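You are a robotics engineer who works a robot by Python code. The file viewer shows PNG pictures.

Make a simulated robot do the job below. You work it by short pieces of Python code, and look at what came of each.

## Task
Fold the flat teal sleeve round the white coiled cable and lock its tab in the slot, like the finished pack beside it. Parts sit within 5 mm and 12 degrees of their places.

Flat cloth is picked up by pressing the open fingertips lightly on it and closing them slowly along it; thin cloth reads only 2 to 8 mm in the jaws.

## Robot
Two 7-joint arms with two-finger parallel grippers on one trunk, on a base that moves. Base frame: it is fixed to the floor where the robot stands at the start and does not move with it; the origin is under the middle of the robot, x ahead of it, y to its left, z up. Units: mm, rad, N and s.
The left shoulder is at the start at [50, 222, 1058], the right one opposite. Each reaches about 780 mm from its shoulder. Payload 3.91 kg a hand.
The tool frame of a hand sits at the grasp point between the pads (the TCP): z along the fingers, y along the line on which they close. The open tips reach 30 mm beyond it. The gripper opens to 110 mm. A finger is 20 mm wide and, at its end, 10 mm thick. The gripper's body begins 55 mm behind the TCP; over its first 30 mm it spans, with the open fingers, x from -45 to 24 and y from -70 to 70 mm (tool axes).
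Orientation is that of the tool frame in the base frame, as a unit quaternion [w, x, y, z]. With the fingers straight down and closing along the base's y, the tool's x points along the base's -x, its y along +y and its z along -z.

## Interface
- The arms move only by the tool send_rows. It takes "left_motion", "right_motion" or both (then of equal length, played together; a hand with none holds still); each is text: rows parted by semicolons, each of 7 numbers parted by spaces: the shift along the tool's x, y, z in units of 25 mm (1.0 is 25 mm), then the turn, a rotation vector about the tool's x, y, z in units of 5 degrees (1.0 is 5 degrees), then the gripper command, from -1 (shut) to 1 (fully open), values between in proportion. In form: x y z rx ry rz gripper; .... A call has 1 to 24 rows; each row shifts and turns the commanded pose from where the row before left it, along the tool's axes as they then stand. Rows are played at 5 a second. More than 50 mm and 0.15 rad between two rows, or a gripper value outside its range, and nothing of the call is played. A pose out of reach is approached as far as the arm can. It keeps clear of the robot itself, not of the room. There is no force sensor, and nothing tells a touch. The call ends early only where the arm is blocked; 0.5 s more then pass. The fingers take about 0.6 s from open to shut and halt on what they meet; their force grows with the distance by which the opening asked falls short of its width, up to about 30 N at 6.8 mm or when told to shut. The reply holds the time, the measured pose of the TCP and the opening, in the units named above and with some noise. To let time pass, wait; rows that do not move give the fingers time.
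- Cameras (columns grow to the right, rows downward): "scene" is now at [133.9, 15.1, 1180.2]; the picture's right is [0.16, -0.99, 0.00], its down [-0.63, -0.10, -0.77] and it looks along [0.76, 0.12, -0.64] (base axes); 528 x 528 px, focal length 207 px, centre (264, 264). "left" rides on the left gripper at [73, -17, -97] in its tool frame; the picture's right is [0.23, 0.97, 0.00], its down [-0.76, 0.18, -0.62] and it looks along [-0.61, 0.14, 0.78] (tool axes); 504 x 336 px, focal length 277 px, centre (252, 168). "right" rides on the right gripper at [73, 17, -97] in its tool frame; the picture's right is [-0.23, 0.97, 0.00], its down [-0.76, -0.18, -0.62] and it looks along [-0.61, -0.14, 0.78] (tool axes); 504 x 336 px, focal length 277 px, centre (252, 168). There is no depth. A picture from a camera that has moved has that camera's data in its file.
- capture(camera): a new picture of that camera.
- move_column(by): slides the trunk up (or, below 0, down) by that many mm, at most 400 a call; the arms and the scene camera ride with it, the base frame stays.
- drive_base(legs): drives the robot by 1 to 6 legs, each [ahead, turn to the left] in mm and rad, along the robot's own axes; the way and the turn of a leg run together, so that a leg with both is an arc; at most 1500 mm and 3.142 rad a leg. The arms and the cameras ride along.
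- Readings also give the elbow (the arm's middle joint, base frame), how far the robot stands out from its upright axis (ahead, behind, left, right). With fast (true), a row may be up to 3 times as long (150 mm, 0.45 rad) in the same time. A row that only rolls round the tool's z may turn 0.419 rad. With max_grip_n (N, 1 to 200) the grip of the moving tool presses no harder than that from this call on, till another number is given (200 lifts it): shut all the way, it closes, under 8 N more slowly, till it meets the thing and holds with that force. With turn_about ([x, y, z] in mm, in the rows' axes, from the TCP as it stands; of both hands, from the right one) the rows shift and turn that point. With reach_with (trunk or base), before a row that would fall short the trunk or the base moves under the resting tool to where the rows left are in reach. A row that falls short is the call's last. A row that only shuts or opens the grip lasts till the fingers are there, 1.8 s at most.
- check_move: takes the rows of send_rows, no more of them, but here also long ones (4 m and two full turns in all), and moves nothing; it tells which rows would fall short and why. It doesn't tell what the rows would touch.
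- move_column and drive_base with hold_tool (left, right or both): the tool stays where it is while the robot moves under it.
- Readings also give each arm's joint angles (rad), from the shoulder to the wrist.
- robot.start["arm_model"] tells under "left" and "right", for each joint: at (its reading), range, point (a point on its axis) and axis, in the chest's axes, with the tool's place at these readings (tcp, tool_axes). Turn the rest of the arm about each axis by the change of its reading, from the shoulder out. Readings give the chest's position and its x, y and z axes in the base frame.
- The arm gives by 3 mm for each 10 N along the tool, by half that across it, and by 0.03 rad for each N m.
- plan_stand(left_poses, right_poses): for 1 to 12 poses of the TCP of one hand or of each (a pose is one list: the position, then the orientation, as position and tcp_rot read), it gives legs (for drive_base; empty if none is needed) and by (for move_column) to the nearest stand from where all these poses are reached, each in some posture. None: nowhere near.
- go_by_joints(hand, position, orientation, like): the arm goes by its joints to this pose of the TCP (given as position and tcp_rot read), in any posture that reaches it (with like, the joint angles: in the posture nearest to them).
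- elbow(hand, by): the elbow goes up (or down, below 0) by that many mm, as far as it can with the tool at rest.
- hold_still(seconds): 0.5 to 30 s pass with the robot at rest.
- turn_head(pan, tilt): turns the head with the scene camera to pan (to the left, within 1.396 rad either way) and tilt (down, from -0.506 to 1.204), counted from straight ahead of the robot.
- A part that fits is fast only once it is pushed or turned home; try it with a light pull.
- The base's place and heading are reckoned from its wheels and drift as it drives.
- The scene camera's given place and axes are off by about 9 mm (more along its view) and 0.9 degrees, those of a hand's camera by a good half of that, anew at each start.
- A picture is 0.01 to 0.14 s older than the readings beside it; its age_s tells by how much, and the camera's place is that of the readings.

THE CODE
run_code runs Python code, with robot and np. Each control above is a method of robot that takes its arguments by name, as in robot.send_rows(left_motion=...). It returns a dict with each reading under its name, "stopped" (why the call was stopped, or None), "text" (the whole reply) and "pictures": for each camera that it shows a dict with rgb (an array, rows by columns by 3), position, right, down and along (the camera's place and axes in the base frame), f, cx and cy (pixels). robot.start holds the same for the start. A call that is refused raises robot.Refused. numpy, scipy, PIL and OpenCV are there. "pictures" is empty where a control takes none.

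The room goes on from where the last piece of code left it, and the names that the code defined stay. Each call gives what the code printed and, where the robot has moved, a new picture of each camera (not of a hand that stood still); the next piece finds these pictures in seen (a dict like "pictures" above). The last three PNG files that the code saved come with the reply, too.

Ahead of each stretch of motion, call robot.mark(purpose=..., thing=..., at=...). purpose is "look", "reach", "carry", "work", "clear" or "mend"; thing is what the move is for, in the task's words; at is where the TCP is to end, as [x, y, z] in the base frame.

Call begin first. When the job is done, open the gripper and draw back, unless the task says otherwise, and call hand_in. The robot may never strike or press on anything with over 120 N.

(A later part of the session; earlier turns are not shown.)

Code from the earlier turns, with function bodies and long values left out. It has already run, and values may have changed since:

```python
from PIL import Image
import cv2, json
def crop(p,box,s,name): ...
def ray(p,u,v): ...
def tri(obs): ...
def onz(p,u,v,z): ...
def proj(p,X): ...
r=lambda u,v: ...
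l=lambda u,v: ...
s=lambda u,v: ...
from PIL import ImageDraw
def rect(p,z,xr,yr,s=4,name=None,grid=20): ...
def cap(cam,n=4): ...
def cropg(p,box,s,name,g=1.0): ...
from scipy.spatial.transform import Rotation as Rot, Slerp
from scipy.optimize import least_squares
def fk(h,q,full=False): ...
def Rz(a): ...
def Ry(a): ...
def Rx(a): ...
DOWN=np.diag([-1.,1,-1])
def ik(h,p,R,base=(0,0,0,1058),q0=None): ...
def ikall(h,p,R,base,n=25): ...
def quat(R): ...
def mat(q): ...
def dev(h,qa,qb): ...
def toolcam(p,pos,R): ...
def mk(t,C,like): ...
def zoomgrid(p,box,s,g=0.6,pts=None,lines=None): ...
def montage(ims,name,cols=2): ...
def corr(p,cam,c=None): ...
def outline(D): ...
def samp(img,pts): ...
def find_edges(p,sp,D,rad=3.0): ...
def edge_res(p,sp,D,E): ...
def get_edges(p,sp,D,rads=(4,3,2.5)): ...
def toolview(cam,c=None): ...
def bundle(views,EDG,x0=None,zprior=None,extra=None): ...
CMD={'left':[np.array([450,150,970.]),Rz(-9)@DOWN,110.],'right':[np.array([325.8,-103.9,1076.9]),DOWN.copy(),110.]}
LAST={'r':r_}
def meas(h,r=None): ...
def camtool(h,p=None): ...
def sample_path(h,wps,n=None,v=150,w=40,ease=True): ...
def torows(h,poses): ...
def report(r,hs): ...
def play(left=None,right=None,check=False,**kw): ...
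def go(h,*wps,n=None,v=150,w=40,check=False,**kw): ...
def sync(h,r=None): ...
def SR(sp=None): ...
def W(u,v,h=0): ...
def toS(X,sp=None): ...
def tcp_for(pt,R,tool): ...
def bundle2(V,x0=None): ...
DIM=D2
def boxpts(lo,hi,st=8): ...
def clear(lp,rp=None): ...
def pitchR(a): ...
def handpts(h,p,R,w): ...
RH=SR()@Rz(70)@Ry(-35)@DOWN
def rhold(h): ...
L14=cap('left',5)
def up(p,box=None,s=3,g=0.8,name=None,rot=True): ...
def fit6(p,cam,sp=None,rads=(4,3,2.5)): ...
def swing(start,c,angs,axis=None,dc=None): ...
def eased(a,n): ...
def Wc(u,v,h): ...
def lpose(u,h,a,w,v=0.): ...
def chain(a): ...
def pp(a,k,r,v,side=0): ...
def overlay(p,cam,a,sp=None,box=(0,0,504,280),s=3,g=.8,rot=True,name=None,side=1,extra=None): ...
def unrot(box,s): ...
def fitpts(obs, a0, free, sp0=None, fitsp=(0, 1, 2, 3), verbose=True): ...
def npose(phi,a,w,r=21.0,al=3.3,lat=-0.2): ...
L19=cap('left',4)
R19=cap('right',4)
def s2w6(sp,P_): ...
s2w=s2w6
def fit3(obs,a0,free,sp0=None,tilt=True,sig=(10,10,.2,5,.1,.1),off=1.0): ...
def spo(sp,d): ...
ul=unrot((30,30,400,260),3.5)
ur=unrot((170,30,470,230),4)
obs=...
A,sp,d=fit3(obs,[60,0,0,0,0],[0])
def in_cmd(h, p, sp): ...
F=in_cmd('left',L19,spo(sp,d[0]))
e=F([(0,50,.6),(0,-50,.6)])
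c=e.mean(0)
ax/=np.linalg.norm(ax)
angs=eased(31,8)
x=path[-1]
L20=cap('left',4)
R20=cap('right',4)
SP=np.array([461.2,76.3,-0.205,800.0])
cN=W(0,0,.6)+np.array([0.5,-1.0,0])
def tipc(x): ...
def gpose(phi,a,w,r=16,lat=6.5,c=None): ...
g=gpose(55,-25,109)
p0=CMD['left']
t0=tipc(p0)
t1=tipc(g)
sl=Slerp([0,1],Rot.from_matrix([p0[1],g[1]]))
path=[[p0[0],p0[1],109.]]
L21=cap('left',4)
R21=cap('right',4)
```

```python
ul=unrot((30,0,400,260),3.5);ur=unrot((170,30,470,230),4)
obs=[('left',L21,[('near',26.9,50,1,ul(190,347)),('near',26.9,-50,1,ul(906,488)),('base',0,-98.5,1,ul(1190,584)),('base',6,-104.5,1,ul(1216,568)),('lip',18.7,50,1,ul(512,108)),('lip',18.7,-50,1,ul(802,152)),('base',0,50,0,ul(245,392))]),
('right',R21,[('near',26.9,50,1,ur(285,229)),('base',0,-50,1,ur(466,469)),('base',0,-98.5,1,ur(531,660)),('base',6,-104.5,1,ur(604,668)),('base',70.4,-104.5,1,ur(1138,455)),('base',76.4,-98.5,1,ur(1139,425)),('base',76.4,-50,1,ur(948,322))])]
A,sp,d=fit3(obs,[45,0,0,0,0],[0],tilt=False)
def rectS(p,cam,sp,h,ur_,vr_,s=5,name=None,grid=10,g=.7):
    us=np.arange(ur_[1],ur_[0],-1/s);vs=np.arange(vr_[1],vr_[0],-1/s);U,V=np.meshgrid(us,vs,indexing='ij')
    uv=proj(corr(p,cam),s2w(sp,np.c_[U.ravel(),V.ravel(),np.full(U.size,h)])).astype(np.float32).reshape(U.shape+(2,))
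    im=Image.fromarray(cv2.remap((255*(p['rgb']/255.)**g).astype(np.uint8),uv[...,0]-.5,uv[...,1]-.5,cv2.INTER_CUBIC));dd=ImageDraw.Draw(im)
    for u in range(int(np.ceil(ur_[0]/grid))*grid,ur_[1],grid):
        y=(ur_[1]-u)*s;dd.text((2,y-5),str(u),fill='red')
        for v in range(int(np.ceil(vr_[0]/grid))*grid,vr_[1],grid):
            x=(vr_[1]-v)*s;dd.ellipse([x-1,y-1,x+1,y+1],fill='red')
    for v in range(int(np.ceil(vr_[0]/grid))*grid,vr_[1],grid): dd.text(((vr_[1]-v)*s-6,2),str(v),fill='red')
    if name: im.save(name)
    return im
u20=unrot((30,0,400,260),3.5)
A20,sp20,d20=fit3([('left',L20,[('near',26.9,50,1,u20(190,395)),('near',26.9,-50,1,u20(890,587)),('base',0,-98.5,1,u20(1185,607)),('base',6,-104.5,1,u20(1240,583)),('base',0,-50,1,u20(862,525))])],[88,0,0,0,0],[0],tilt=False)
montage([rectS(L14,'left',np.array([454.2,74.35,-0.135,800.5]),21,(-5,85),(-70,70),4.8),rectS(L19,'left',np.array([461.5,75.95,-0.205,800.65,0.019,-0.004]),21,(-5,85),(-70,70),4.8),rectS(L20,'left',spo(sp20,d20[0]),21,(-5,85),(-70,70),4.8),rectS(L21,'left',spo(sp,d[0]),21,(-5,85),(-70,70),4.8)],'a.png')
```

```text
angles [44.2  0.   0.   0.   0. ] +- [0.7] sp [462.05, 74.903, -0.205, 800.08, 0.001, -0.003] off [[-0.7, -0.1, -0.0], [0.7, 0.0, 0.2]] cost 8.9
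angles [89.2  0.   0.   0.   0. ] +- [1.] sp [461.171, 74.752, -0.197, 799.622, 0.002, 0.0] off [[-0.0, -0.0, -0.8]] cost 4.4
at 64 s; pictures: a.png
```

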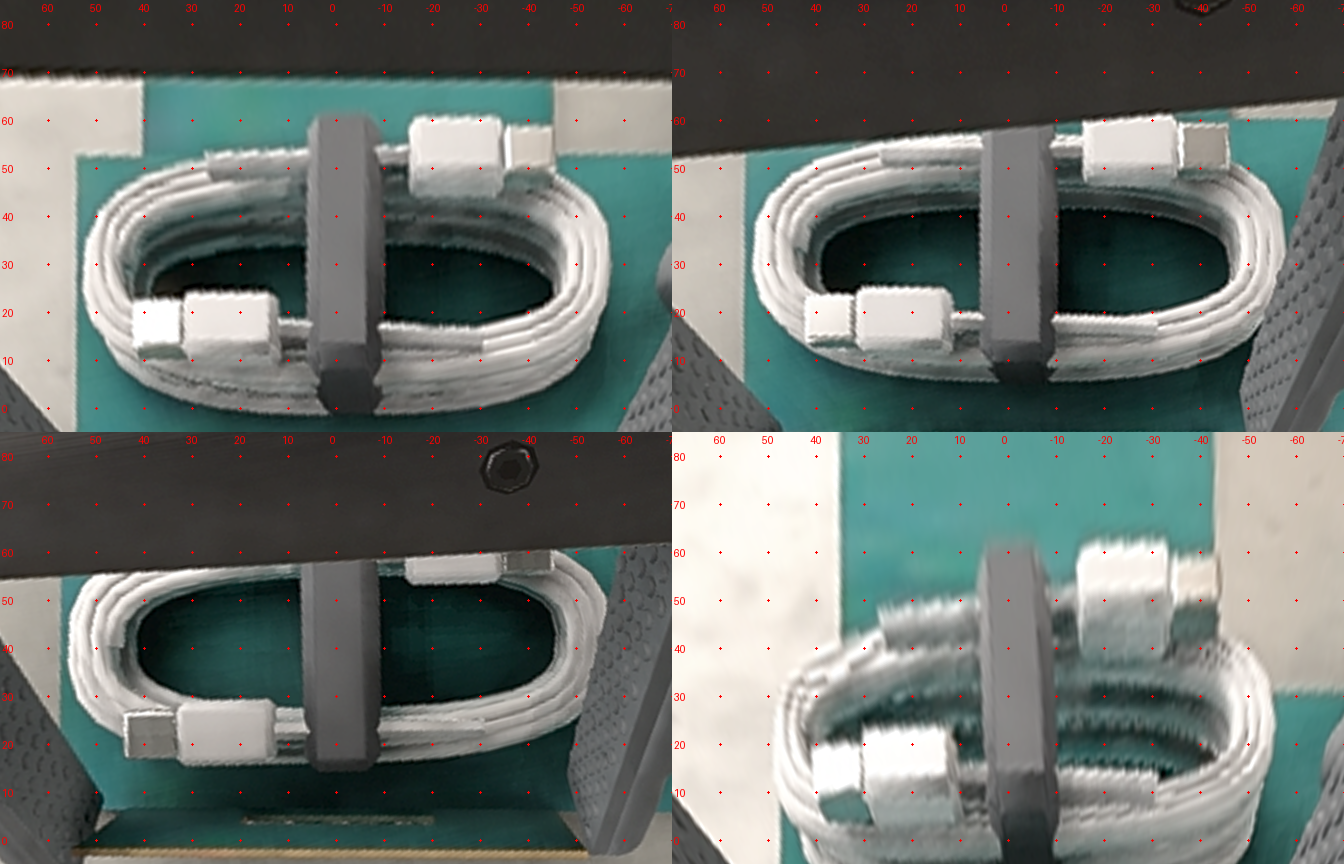

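```python
SP=np.array([462.0,74.9,-0.205,800.0])
F=in_cmd('left',L21,spo(sp,d[0]));cN=F([(0,0,.6)])[0];print(toS(cN))
def cpose(phi,a,w,r=20.,v=-4.):
    R=pitchR(a);f=np.radians(phi)
    return [tcp_for(cN+SR()@np.array([-r*np.cos(f),v,r*np.sin(f)]),R,[-10,0,29.3]),R,w]
s0=cpose(34,-25,110);s0[0]=s0[0]+SR()@np.array([-5,4,0])
s1=cpose(34,-25,36);s1[0]=s1[0]+SR()@np.array([-4,0,0])
robot.mark(purpose='work',thing='sleeve near wall',at=[float(v) for v in cpose(154,-5,36)[0]])
path=sample_path('left',[s0],n=3)+[[s0[0]+(s1[0]-s0[0])*t,s0[1],110-74*t] for t in (.35,.7,1)]+[s1]
path+=[cpose(f,-25+20*(f-34)/120,36) for f in np.linspace(34,136,13)]
play(left=path,check=True)
print(clear(path[-1]))
```

```text
[-0.26540203  1.37468078  1.03158005]
every row is in reach
{'body': (19, 94), 'wrist': (69, 151), 'cam': (79, 117), 'fing': (40, 11)}
at 64 s; pictures: scene
```

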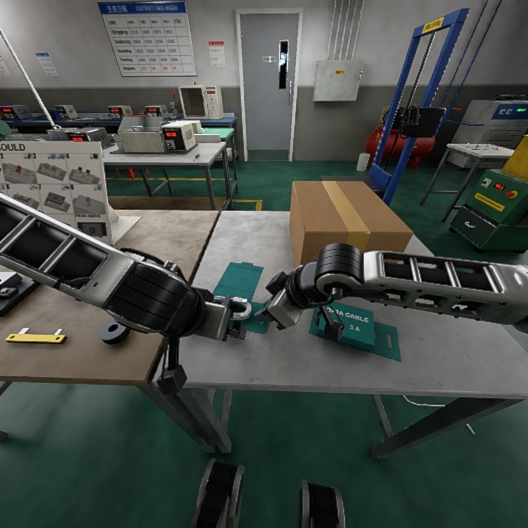

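```python
r_=play(left=path[:7],max_grip_n=200)
if abs(r_['left_gripper_width']-36)<5:
    r_=play(left=path[7:])
L22=cap('left',4);R22=cap('right',4)
overlay(L22,'left',[138,0,0,0,0],SP,(30,0,400,260),3.5,1,name='a.png');overlay(R22,'right',[138,0,0,0,0],SP,(170,30,470,230),4,name='b.png')
```

```text
left at [419.7  80.  834. ] err [-0.4 -0.9 -0.5] [ 0.2 -0.2 -0.1] w 36.1 q [1.98, 0.73, -2.22, 2.5, 0.98, -1.19, 1.83]
left at [462.1  69.7 843.1] err [ 0.5 -2.6  0.6] [ 0.2  0.1 -0.1] w 36.1 q [1.99, 0.69, -2.13, 2.15, 1.55, -1.13, 1.34]
at 68 s; pictures: scene, left, a.png, b.png
```

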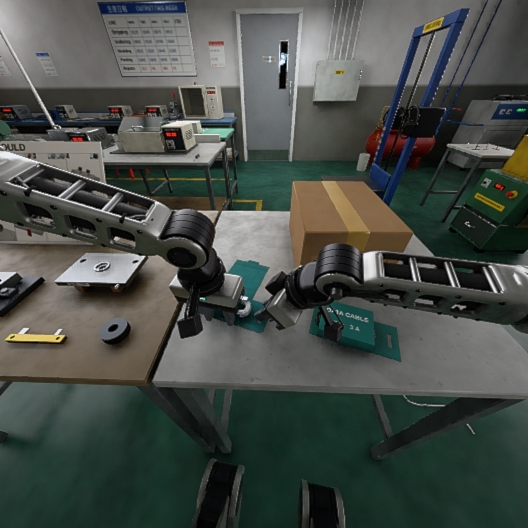

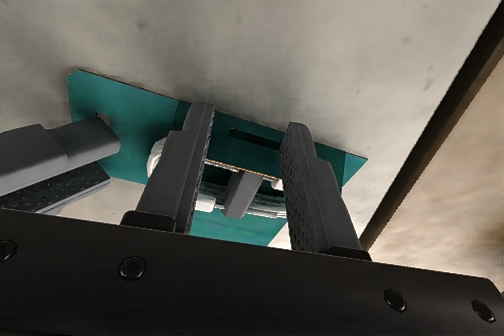

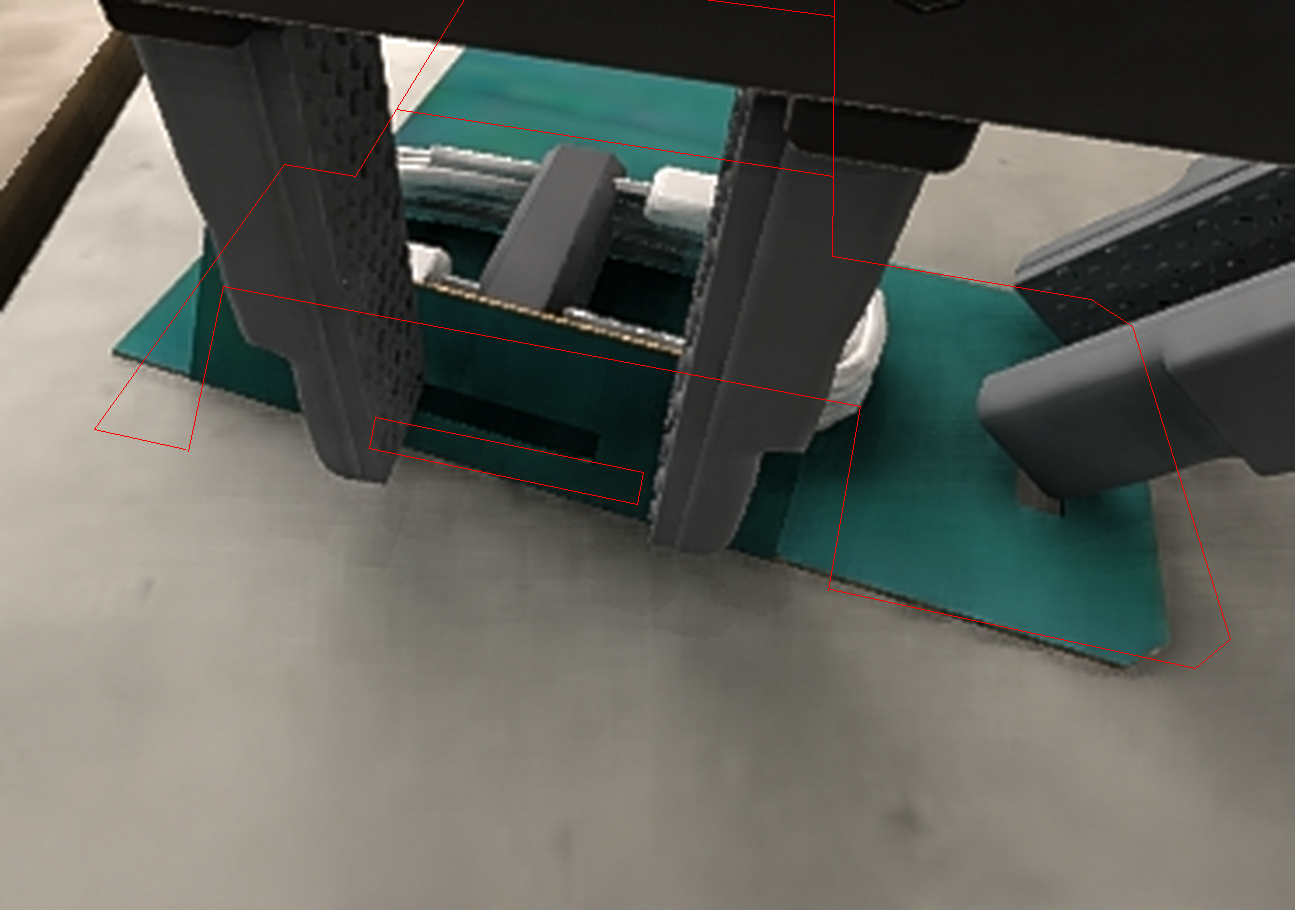

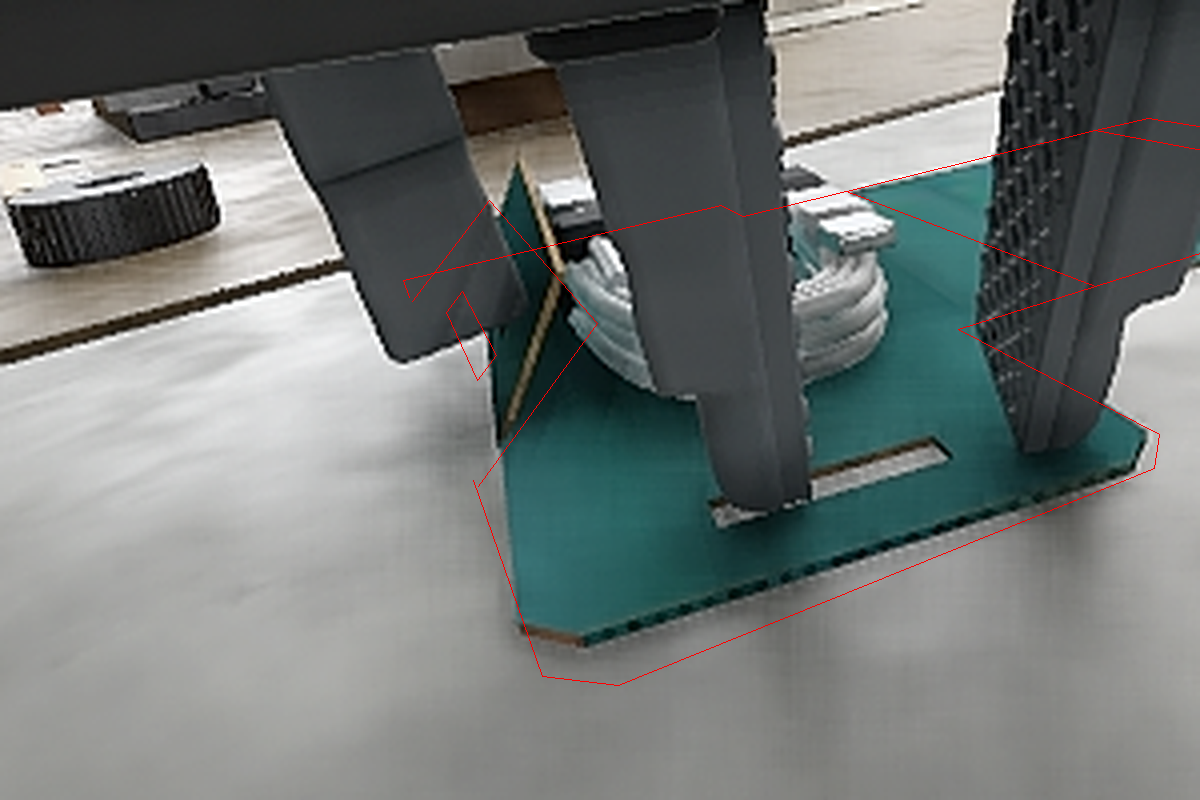

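```python
ul=unrot((30,0,400,260),3.5);ur=unrot((170,30,470,230),4)
obs=[('left',L22,[('base',0,66,1,ul(113,351)),('base',0,-98.5,1,ul(1127,662)),('base',6,-104.5,1,ul(1166,640)),('base',0,50,-1,ul(192,382)),('base',0,-50,-1,ul(775,562)),('near',11.3,-21,-1,ul(601,435)),('near',6.4,-21,-1,ul(597,460))]),
('right',R22,[('near',26.9,50,0,ur(519,152)),('near',26.9,-50,0,ur(563,266)),('base',0,-50,1,ur(503,438)),('base',0,-98.5,1,ur(520,622)),('base',6,-104.5,1,ur(581,636)),('base',70.4,-104.5,1,ur(1136,460)),('base',76.4,-98.5,1,ur(1147,432))])]
A,sp,d=fit3(obs,[118,0,0,0,0],[0])
overlay(L22,'left',A,spo(sp,d[0]),(30,0,400,260),3.5,1,name='a.png');overlay(R22,'right',A,spo(sp,d[1]),(170,30,470,230),4,name='b.png')
pr,Rr=camtool('right',R22)
for y in (-13,-21,13,21): print('right tip',y,np.round(toS(pr+Rr@[10,y,29.3],spo(sp,d[1])[:4]),1))
pl,Rl=camtool('left',L22)
for y in (-28,-18,18,28): print('left C',y,np.round(toS(pl+Rl@[-10,y,29.3],spo(sp,d[0])[:4]),1))
rectS(L22,'left',spo(sp,d[0]),21,(-5,85),(-70,70),6,'c.png')
print(LAST['r']['right_position'],CMD['right'][0])
```

```text
angles [120.1   0.    0.    0.    0. ] +- [0.9] sp [473.698, 80.724, -0.314, 800.074, 0.005, 0.004] off [[-0.1, -0.5, -1.3], [0.2, 0.6, 1.3]] cost 11.3
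right tip -13 [ 60.  -95.7   0.3]
right tip -21 [ 67.9 -97.2   0.4]
right tip 13 [ 34.4 -91.2   0.1]
right tip 21 [ 26.5 -89.8   0. ]
left C -28 [  7.5 -39.8  15.6]
left C -18 [  6.4 -29.9  15.7]
left C 18 [ 2.5  5.9 15.8]
left C 28 [ 1.5 15.9 15.8]
[485.1, -29.2, 831.5] [485.45684825 -29.69341861 826.81032569]
at 68 s; pictures: a.png, b.png, c.png
```

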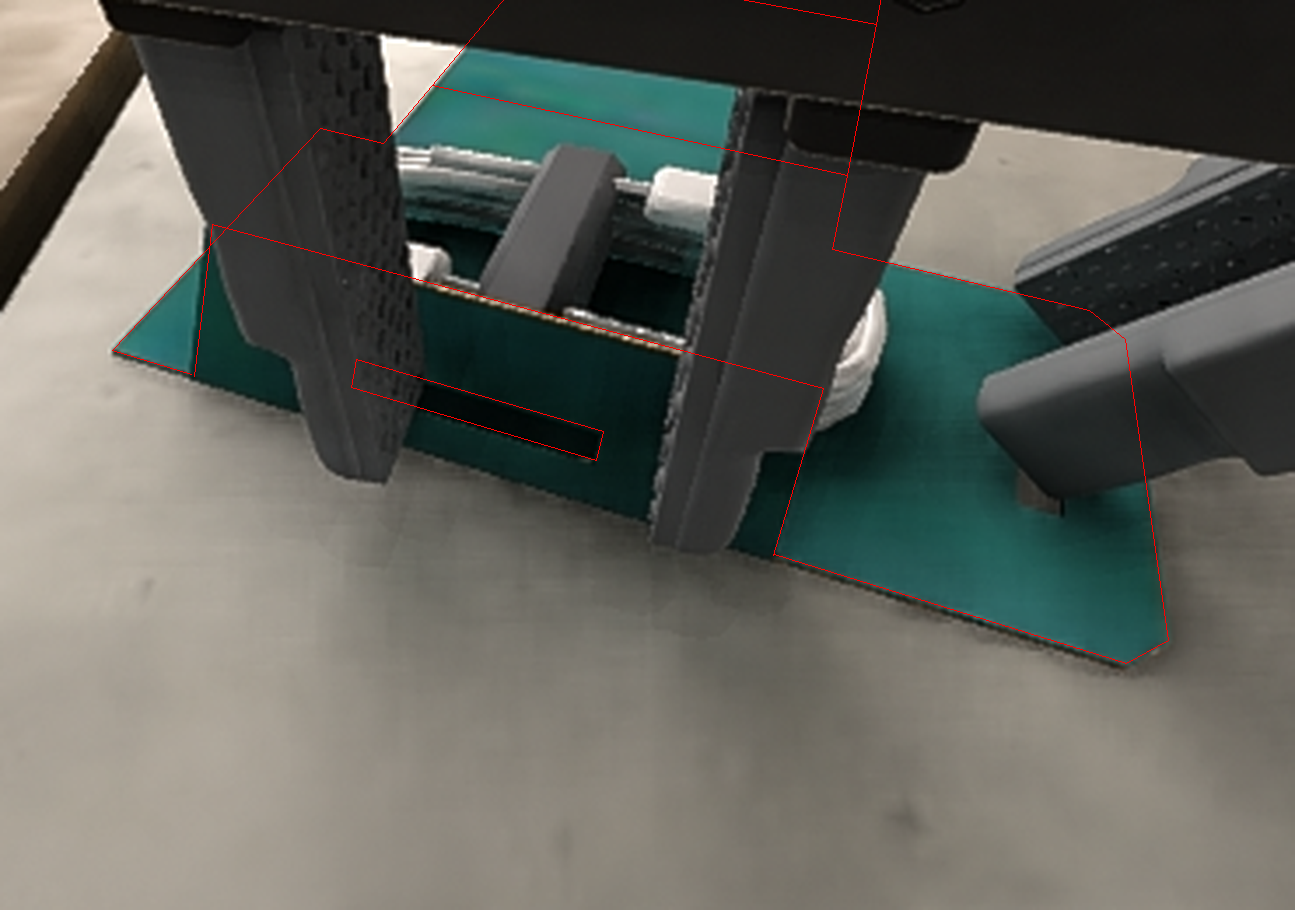

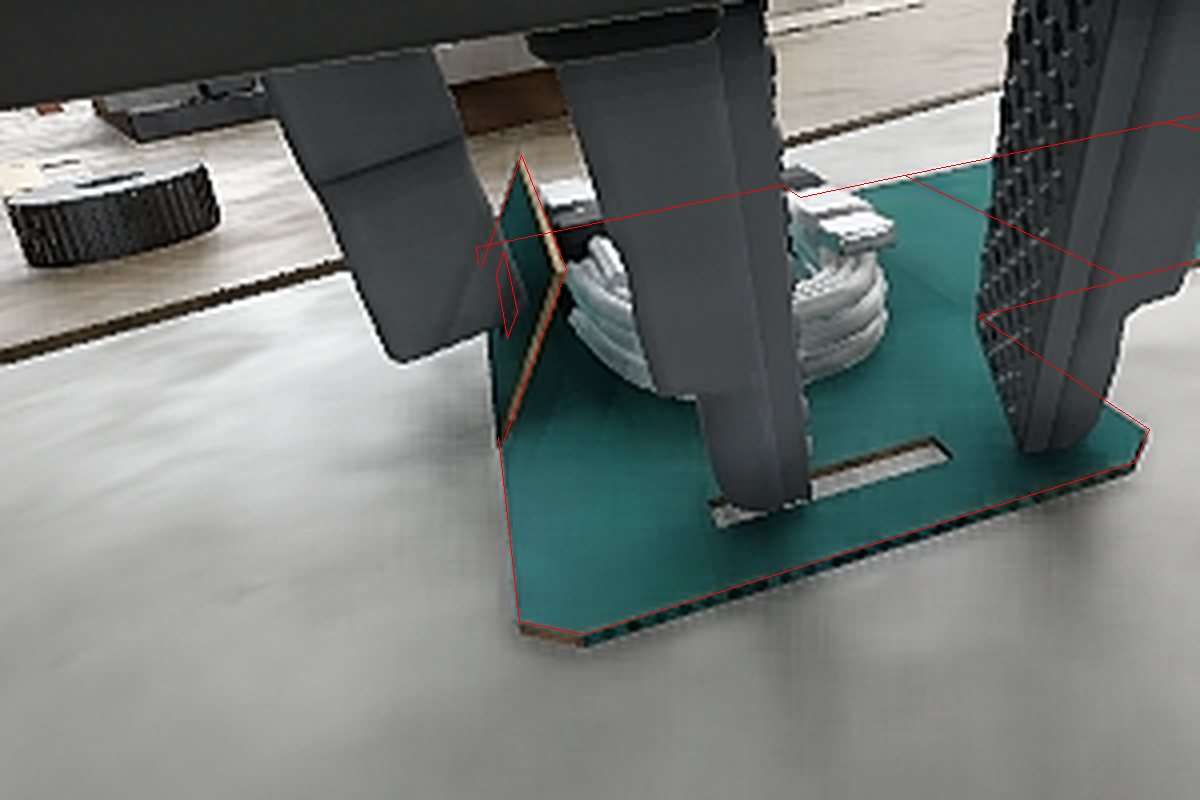

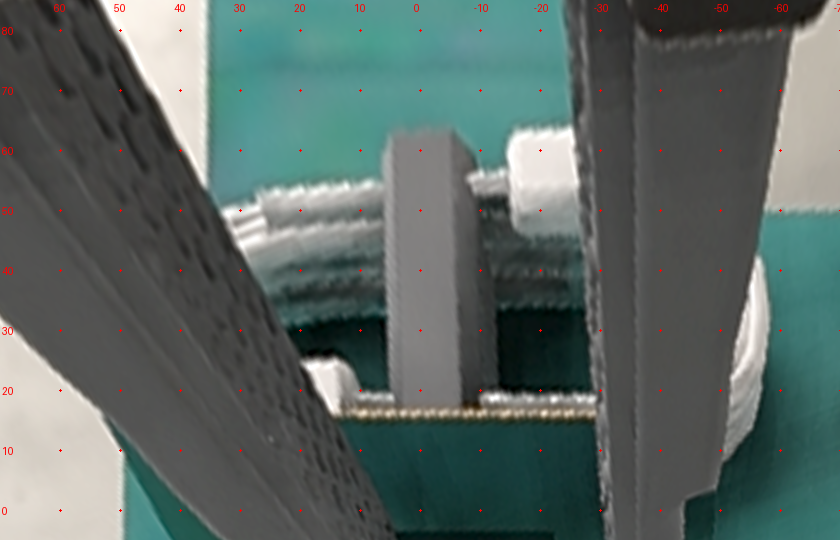

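```python
SP=np.array([473.7,80.7,-0.314,800.0])
Fr=in_cmd('right',R22,spo(sp,d[1])[:4])
RH=SR()@Rz(70)@Ry(-35)@DOWN
offR=Fr([(37,-90,0)])[0]-W(37,-90,0);print(offR);offR[2]=0
def rhold(h): return tcp_for(W(37,-89.7,h)+offR,RH,[10,0,30])
p0=CMD['left'][0].copy();pr0=CMD['right'][0].copy()
tgt=tcp_for(W(168,0,18),pitchR(0),[0,0,29.3])
robot.mark(purpose='reach',thing='sleeve lid',at=[float(v) for v in tgt])
a=sample_path('left',[(p0+[-3,1,26],None,40),(W(80,0,75),pitchR(0),85),(tgt,pitchR(0),110)],n=20)
b=[list(CMD['right'])]*4+sample_path('right',[(pr0+[0,0,9],None,26),(rhold(5),RH,41),(rhold(-3.5),RH,41)],n=15)
for i in range(1,20,3): print(clear(a[i],b[min(i,18)]))
play(left=a,right=b,check=True)
```

```text
[-0.20887397  0.67177539 -3.0415963 ]
{'body': (20, 109), 'wrist': (78, 166), 'cam': (87, 133), 'fing': (46, 27)}
{'body': (24, 122), 'wrist': (82, 180), 'cam': (90, 148), 'fing': (44, 40)}
{'body': (23, 127), 'wrist': (80, 186), 'cam': (83, 157), 'fing': (34, 43)}
{'body': (36, 130), 'wrist': (94, 190), 'cam': (75, 164), 'fing': (39, 45)}
{'body': (52, 124), 'wrist': (104, 184), 'cam': (70, 158), 'fing': (51, 39)}
{'body': (73, 112), 'wrist': (114, 172), 'cam': (74, 146), 'fing': (73, 27)}
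{'body': (81, 102), 'wrist': (123, 162), 'cam': (78, 136), 'fing': (89, 17)}
every row is in reach
at 68 s; pictures: scene
```

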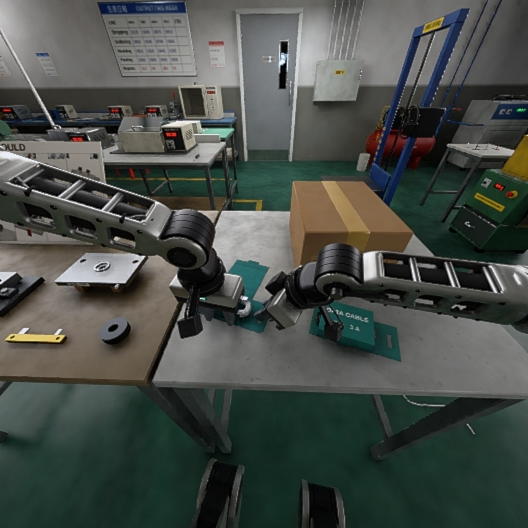

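```python
r_=play(left=a,right=b)
L23=cap('left',4);R23=cap('right',4)
overlay(L23,'left',[66,0,0,0,0],SP,(30,0,450,260),3,1,name='a.png');overlay(R23,'right',[66,0,0,0,0],SP,(100,30,470,230),3.5,name='b.png')
```

```text
left at [633.9  28.5 846.9] err [ 0.4 -0.3 -0.4] [-0.1  0.   0.2] w 109.7 q [1.76, 0.32, -2.0, 1.14, 1.9, -1.32, 0.56]
right at [474.7 -23.4 831.7] err [-0.7 -0.9  4.9] [ 0.3 -0.4  0.1] w 41.1 q [1.37, 0.44, -1.6, 1.99, -2.12, 1.01, -2.52]
at 73 s; pictures: scene, right, left, a.png, b.png
```

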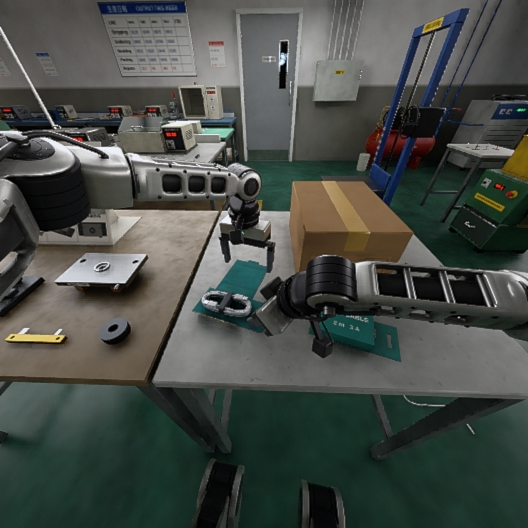

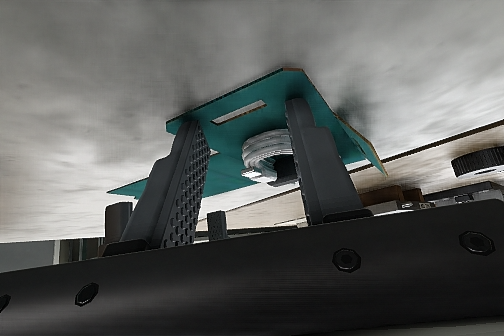

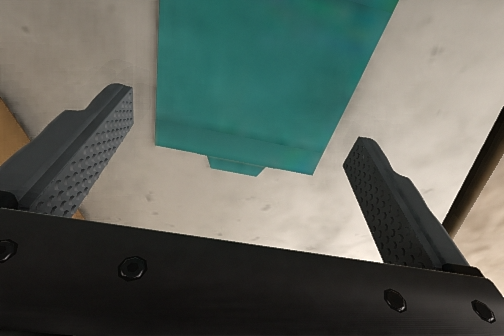

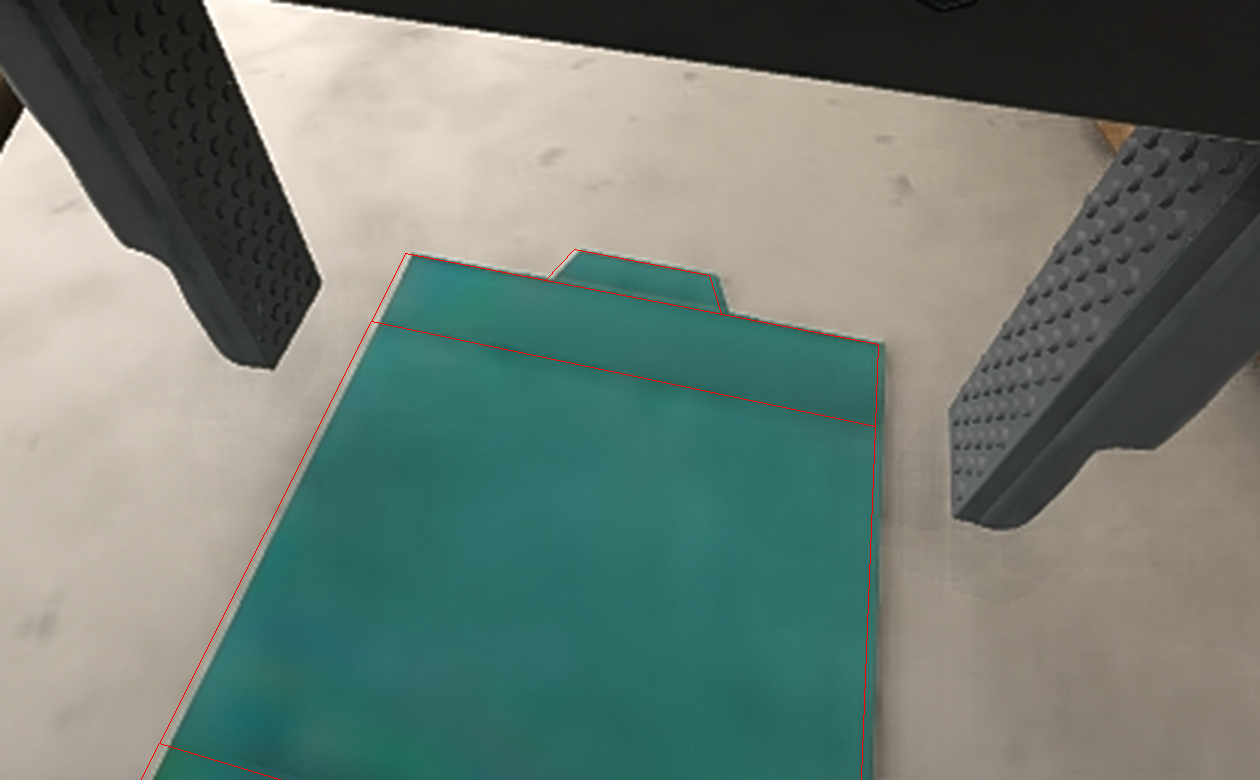

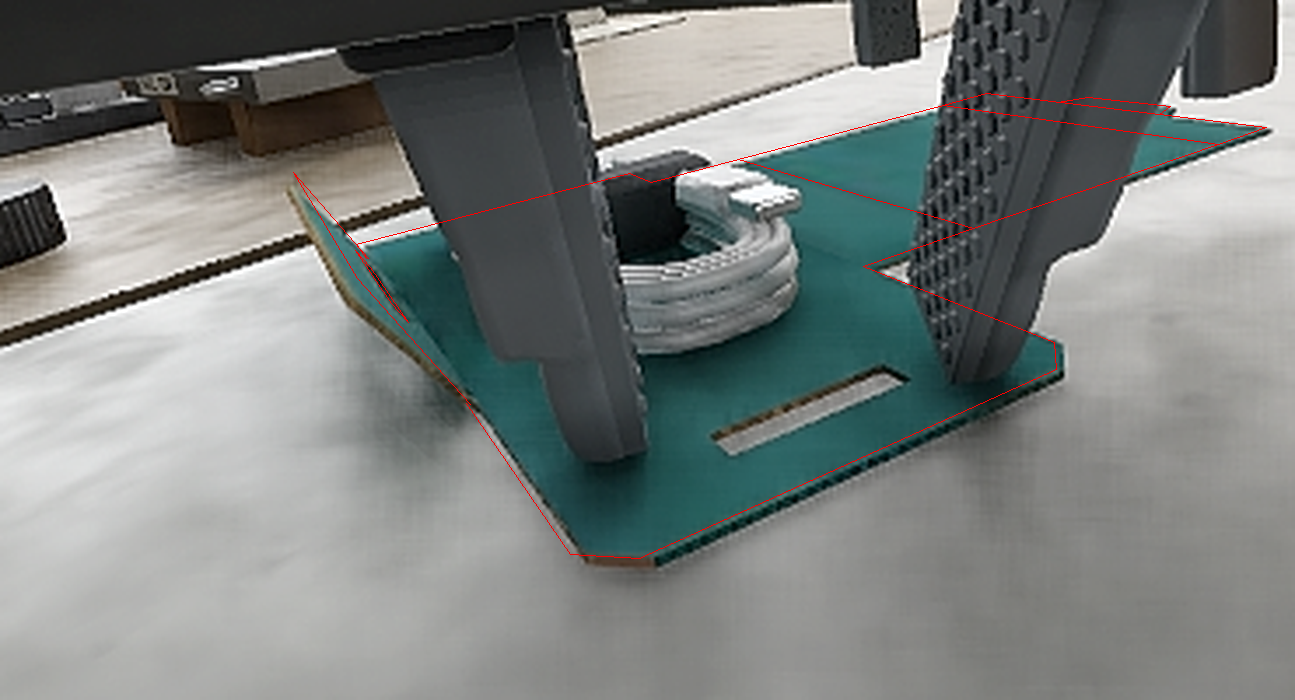

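```python
ul=unrot((30,0,450,260),3);ur=unrot((100,30,470,230),3.5)
RB=[('base',0,-50,1,ur(478,403)),('base',0,-98.5,1,ur(583,554)),('base',6,-104.5,1,ur(654,557)),('base',70.4,-104.5,1,ur(1063,370)),('base',76.4,-98.5,1,ur(1063,343)),('base',76.4,-50,1,ur(872,266))]
obs=[('left',L23,[('lip',18.7,50,1,ul(413,254)),('lip',18.7,-50,1,ul(885,343)),('tab',9.5,14.8,1,ul(581,249)),('tab',9.5,-14.8,1,ul(718,274)),('tab',0,18.6,1,ul(553,280)),('tab',0,-18.6,1,ul(729,314))]),
('right',R23,[('near',26.9,50,0,ur(290,185)),('near',26.9,-50,0,ur(349,300)),('lip',18.7,-50,1,ur(1272,127))]+RB)]
A,sp,d=fit3(obs,[60,0,0,0,0],[0],tilt=False)
E,spL=get_edges(corr(L23,'left'),spo(sp,d[0])[:4]+[0,0,0,1.2],DIM,(3,2.5));print(len(E),np.round(spL,3));spL[3]-=1.2
pl,Rl=camtool('left',L23);print(toS(pl+Rl@[0,0,29.3],spL),np.degrees(Rot.from_matrix(pitchR(0).T@Rl).as_rotvec()), np.degrees(spL[2]-SP[2]))
up(R23,(300,60,420,200),8,.8,'a.png')
```

```text
angles [58.7  0.   0.   0.   0. ] +- [0.8] sp [474.831, 79.989, -0.317, 799.667, -0.001, -0.001] off [[-0.7, -0.3, -0.3], [0.7, 0.3, -0.4]] cost 3.2
231 [ 4.73892e+02  7.90980e+01 -3.14000e-01  8.00907e+02]
[167.47916454  -0.31560455  17.99381896] [-0.00640187  0.00096046 -0.14796874] -0.00788747002935203
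at 73 s; pictures: a.png
```

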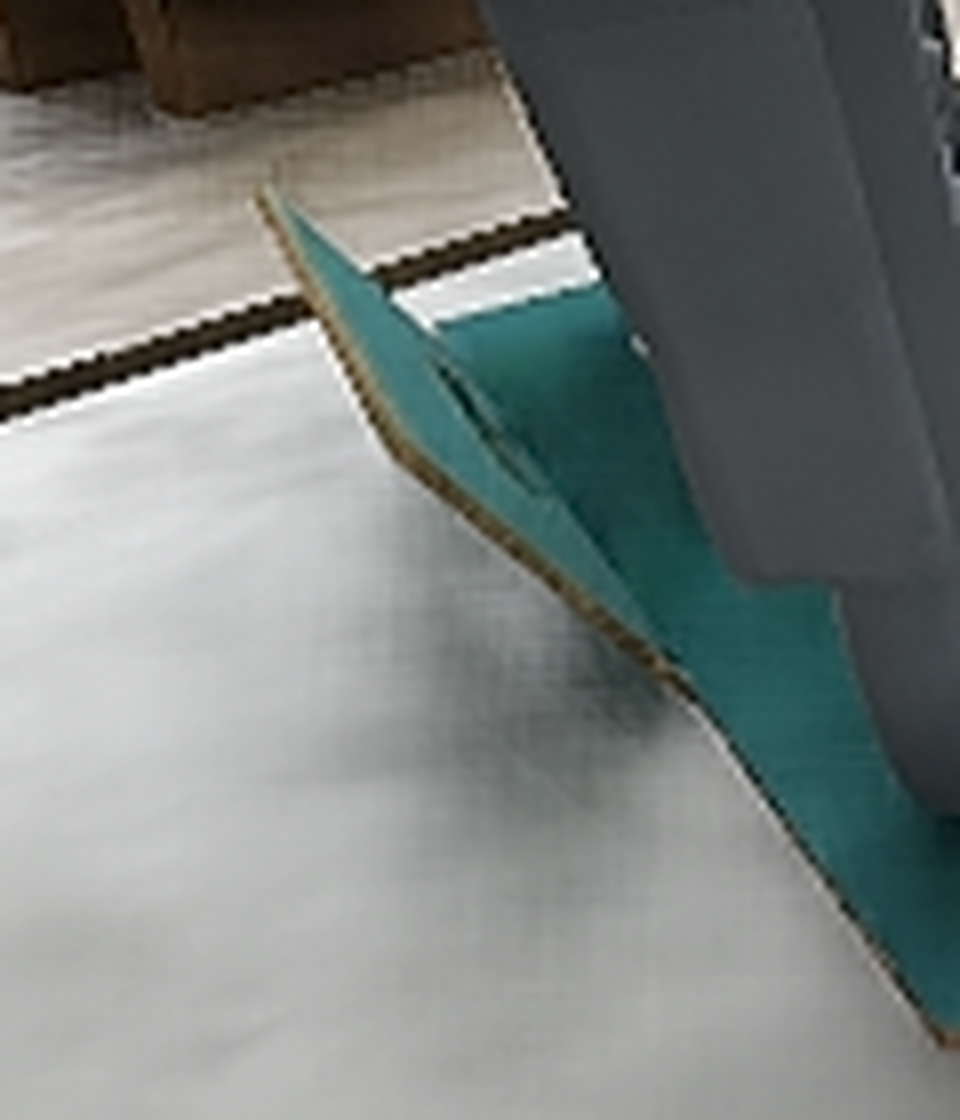

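```python
SP=np.array([474.3,79.8,-0.315,800.0]);RN=CMD['left'][1]
pl=CMD['left'][0]+SR()@np.array([0.5,0.3,-19.6])
robot.mark(purpose='reach',thing='sleeve lid',at=[float(v) for v in pl])
r_=go('left',(pl,RN,110),n=4)
L24=cap('left',3)
E,spL=get_edges(corr(L24,'left'),spL+[0,0,0,1.2],DIM,(3,2.5));spL[3]-=1.2
p_,R_=camtool('left',L24);tip=toS(p_+R_@[0,0,29.3],spL);print(len(E),np.round(spL,3),tip)
if tip[2]<0.7:
    r_=play(left=[[pl,RN,104],[pl,RN,92]],max_grip_n=6)
    L25=cap('left',3)
    E,spL=get_edges(corr(L25,'left'),spL+[0,0,0,1.2],DIM,(3,2.5));spL[3]-=1.2
    p_,R_=camtool('left',L25);print(len(E),np.round(spL,3),toS(p_+R_@[0,0,29.3],spL))
    up(L25,(60,30,450,270),3,1,'a.png')
```

```text
left at [634.7  27.3 829.7] err [ 0.6 -1.6  2. ] [-0.1  0.   0.2] w 109.7 q [1.73, 0.31, -2.0, 1.13, 1.88, -1.3, 0.56]
237 [ 4.74279e+02  8.03580e+01 -3.18000e-01  8.00536e+02] [ 1.67971572e+02 -5.98065264e-01 -3.90872041e-02]
left at [635.1  27.  829.7] err [ 1.  -1.9  2. ] [-0.1 -0.1 -0.1] w 99.5 q [1.73, 0.31, -2.0, 1.13, 1.87, -1.3, 0.56]
218 [ 4.74801e+02  8.01990e+01 -3.24000e-01  8.00597e+02] [ 1.67867219e+02  1.76192041e-01 -8.09615302e-02]
at 75 s; pictures: scene, left, a.png
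```

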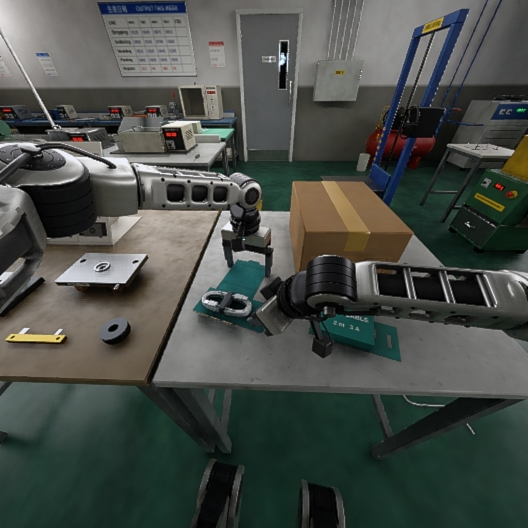

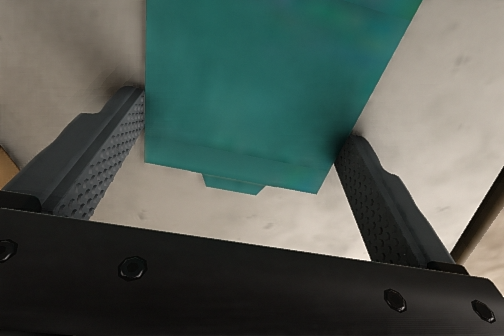

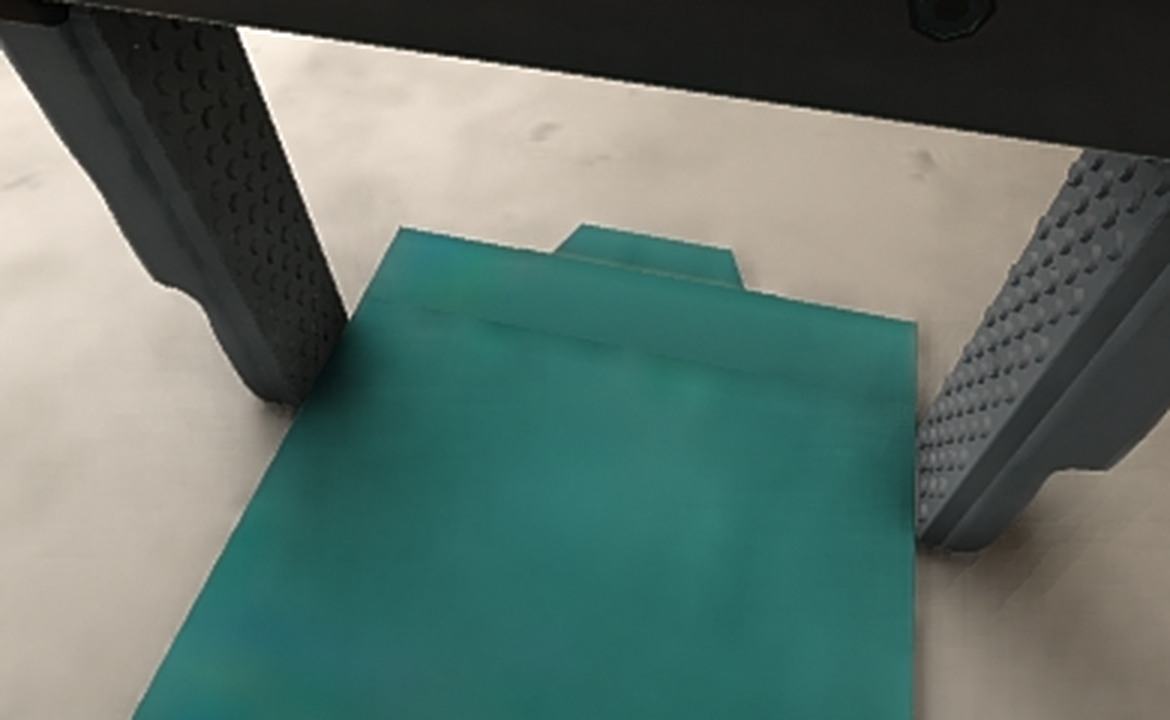

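```python
st=[CMD['left'][0]+[0,0,1.6],RN,92];cF=st[0]+RN@np.array([167.9-76.4,0,28.7])
print(toS(cF))
path=swing(st,cF,-eased(80,18))
for x in path[3::2]: print(clear([x[0],x[1],100]))
play(left=path,check=True)
```

```text
[76.1506491   1.04632685  0.6       ]
{'body': (70, 97), 'wrist': (101, 152), 'cam': (65, 114), 'fing': (81, 18)}
{'body': (56, 104), 'wrist': (92, 152), 'cam': (57, 107), 'fing': (75, 31)}
{'body': (44, 108), 'wrist': (82, 147), 'cam': (56, 94), 'fing': (58, 45)}
{'body': (35, 107), 'wrist': (69, 136), 'cam': (52, 78), 'fing': (47, 58)}
{'body': (24, 103), 'wrist': (61, 120), 'cam': (51, 59), 'fing': (39, 68)}
{'body': (20, 96), 'wrist': (61, 103), 'cam': (51, 41), 'fing': (32, 75)}
{'body': (21, 88), 'wrist': (54, 86), 'cam': (56, 25), 'fing': (28, 79)}
{'body': (16, 82), 'wrist': (51, 74), 'cam': (57, 15), 'fing': (25, 81)}
every row is in reach
at 75 s; pictures: scene
```

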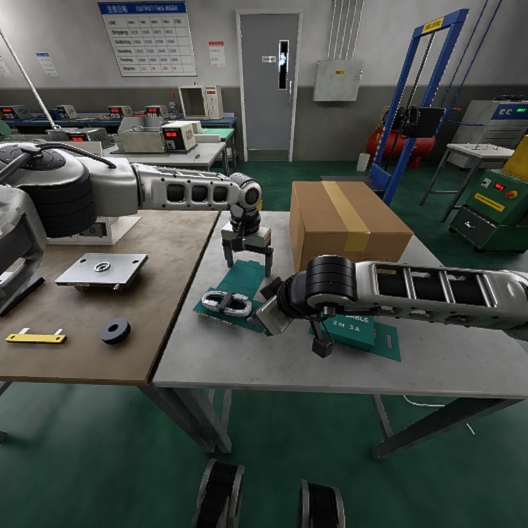

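```python
path=swing(st,cF,-eased(78,18))
robot.mark(purpose='work',thing='sleeve far wall and lid',at=[float(v) for v in path[-1][0]])
r_=play(left=path)
L26=cap('left',4);R26=cap('right',4)
overlay(L26,'left',[58.7,78,0,0,0],SP,(30,0,450,260),3,1,name='a.png');overlay(R26,'right',[58.7,78,0,0,0],SP,(100,30,470,230),3.5,name='b.png')
```

```text
left at [538.1  58.7 897.1] err [-0.4 -1.4  1. ] [0.1 0.2 0.1] w 92.3 q [1.62, 0.85, -2.17, 2.37, -0.26, -1.34, 1.94]
at 79 s; pictures: scene, left, a.png, b.png
```

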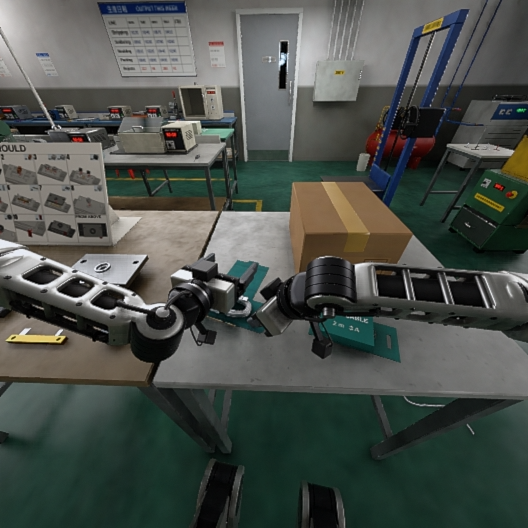

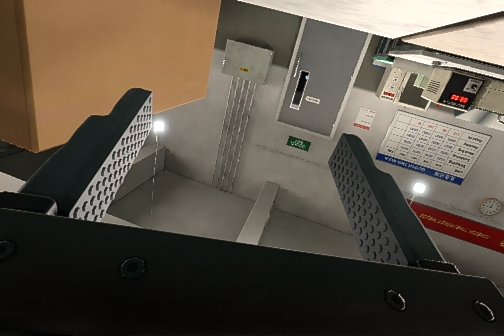

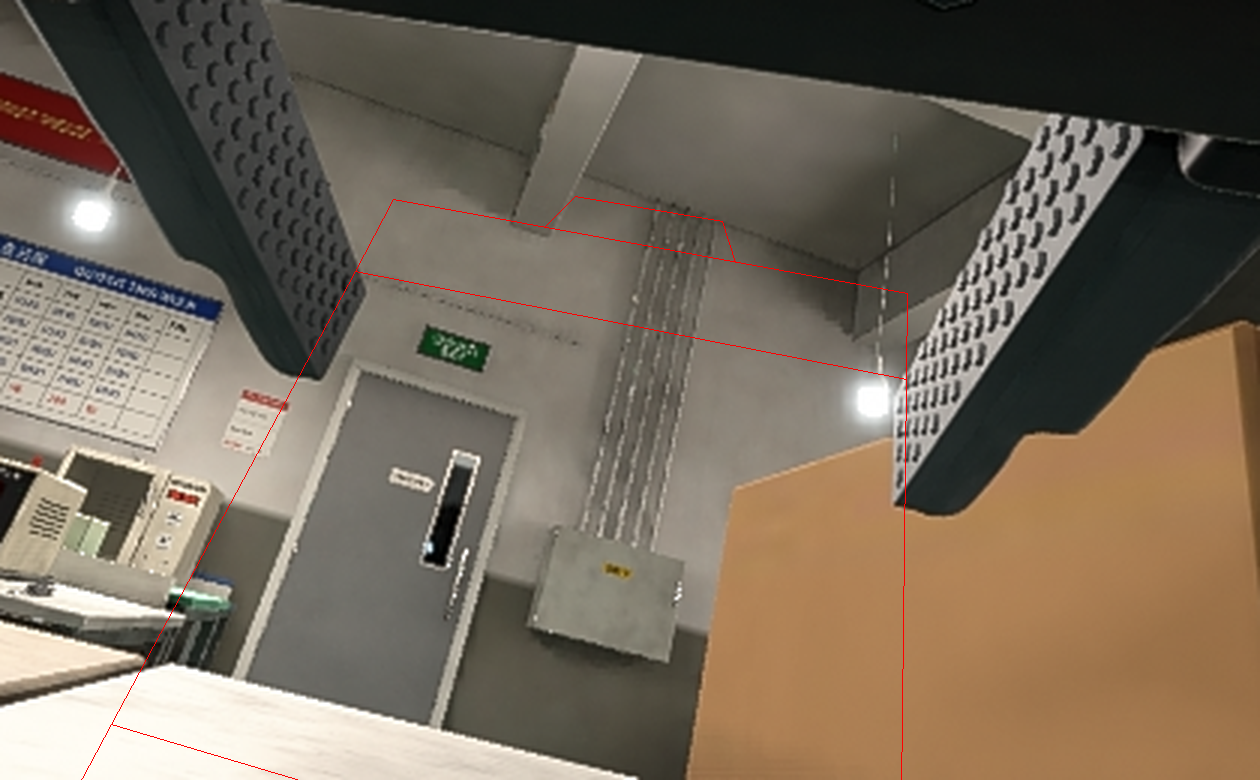

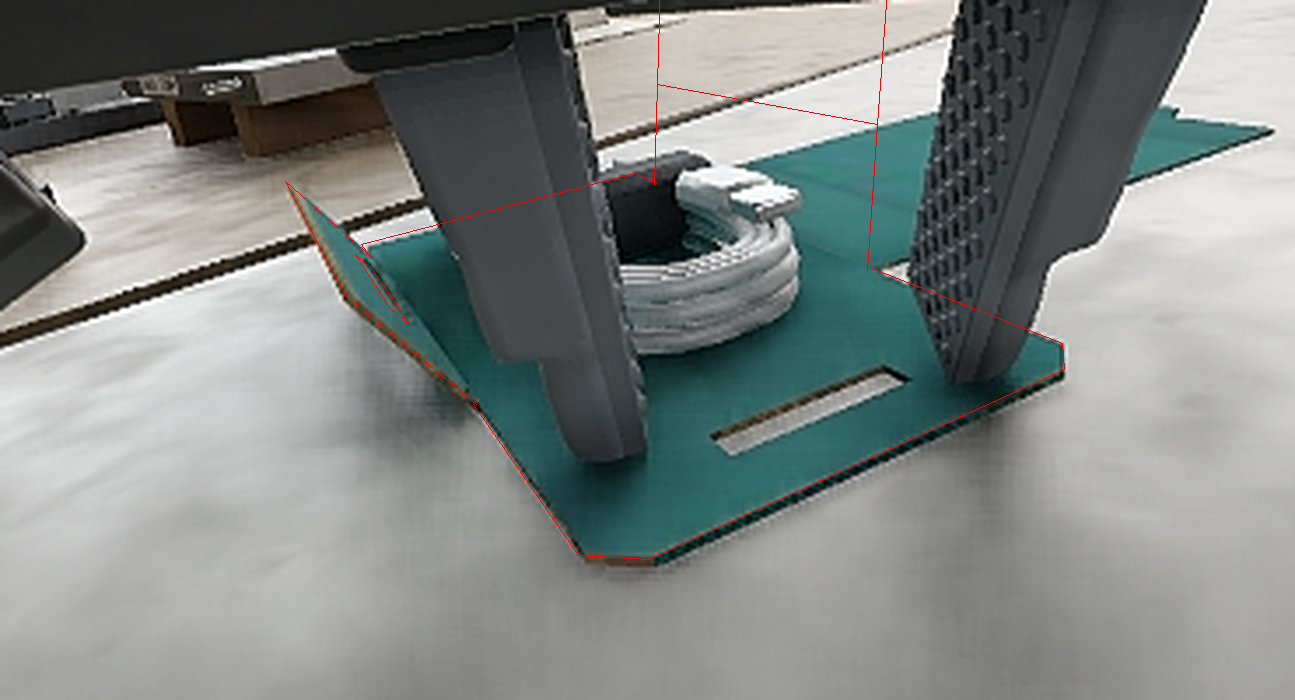

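```python
SP=np.array([474.5,80.0,-0.319,800.0]);RN=pitchR(0)
tgt=tcp_for(W(194.5,0.8,12),RN,[0,0,29.3])
robot.mark(purpose='mend',thing='sleeve lip',at=[float(v) for v in tgt])
mid=tcp_for(W(160,0.8,75),pitchR(-35),[0,0,29.3])
r_=go('left',(mid,pitchR(-35),110),(tgt,RN,110),n=15,max_grip_n=200)
L27=cap('left',4)
def flatfit(p,sp0=None):
    E,s_=get_edges(corr(p,'left'),(SP if sp0 is None else sp0)+[0,0,0,1.2],DIM,(4,3,2.5));s_[3]-=1.2
    p_,R_=camtool('left',p);print(len(E),np.round(s_,3),'tip',np.round(toS(p_+R_@[0,0,29.3],s_),2));return s_
spL=flatfit(L27)
overlay(L27,'left',[58.7,0,0,0,0],spL,(30,0,450,260),3,1,name='a.png')
```

```text
left at [660.7  18.8 842.1] err [ 1.3 -1.   0.8] [ 0.   0.2 -0.1] w 107.5 q [1.7, 0.22, -1.96, 0.92, 1.89, -1.37, 0.45]
204 [ 4.74213e+02  7.92820e+01 -3.18000e-01  8.00272e+02] tip [194.38  -0.83  12.64]
at 83 s; pictures: scene, left, a.png
```

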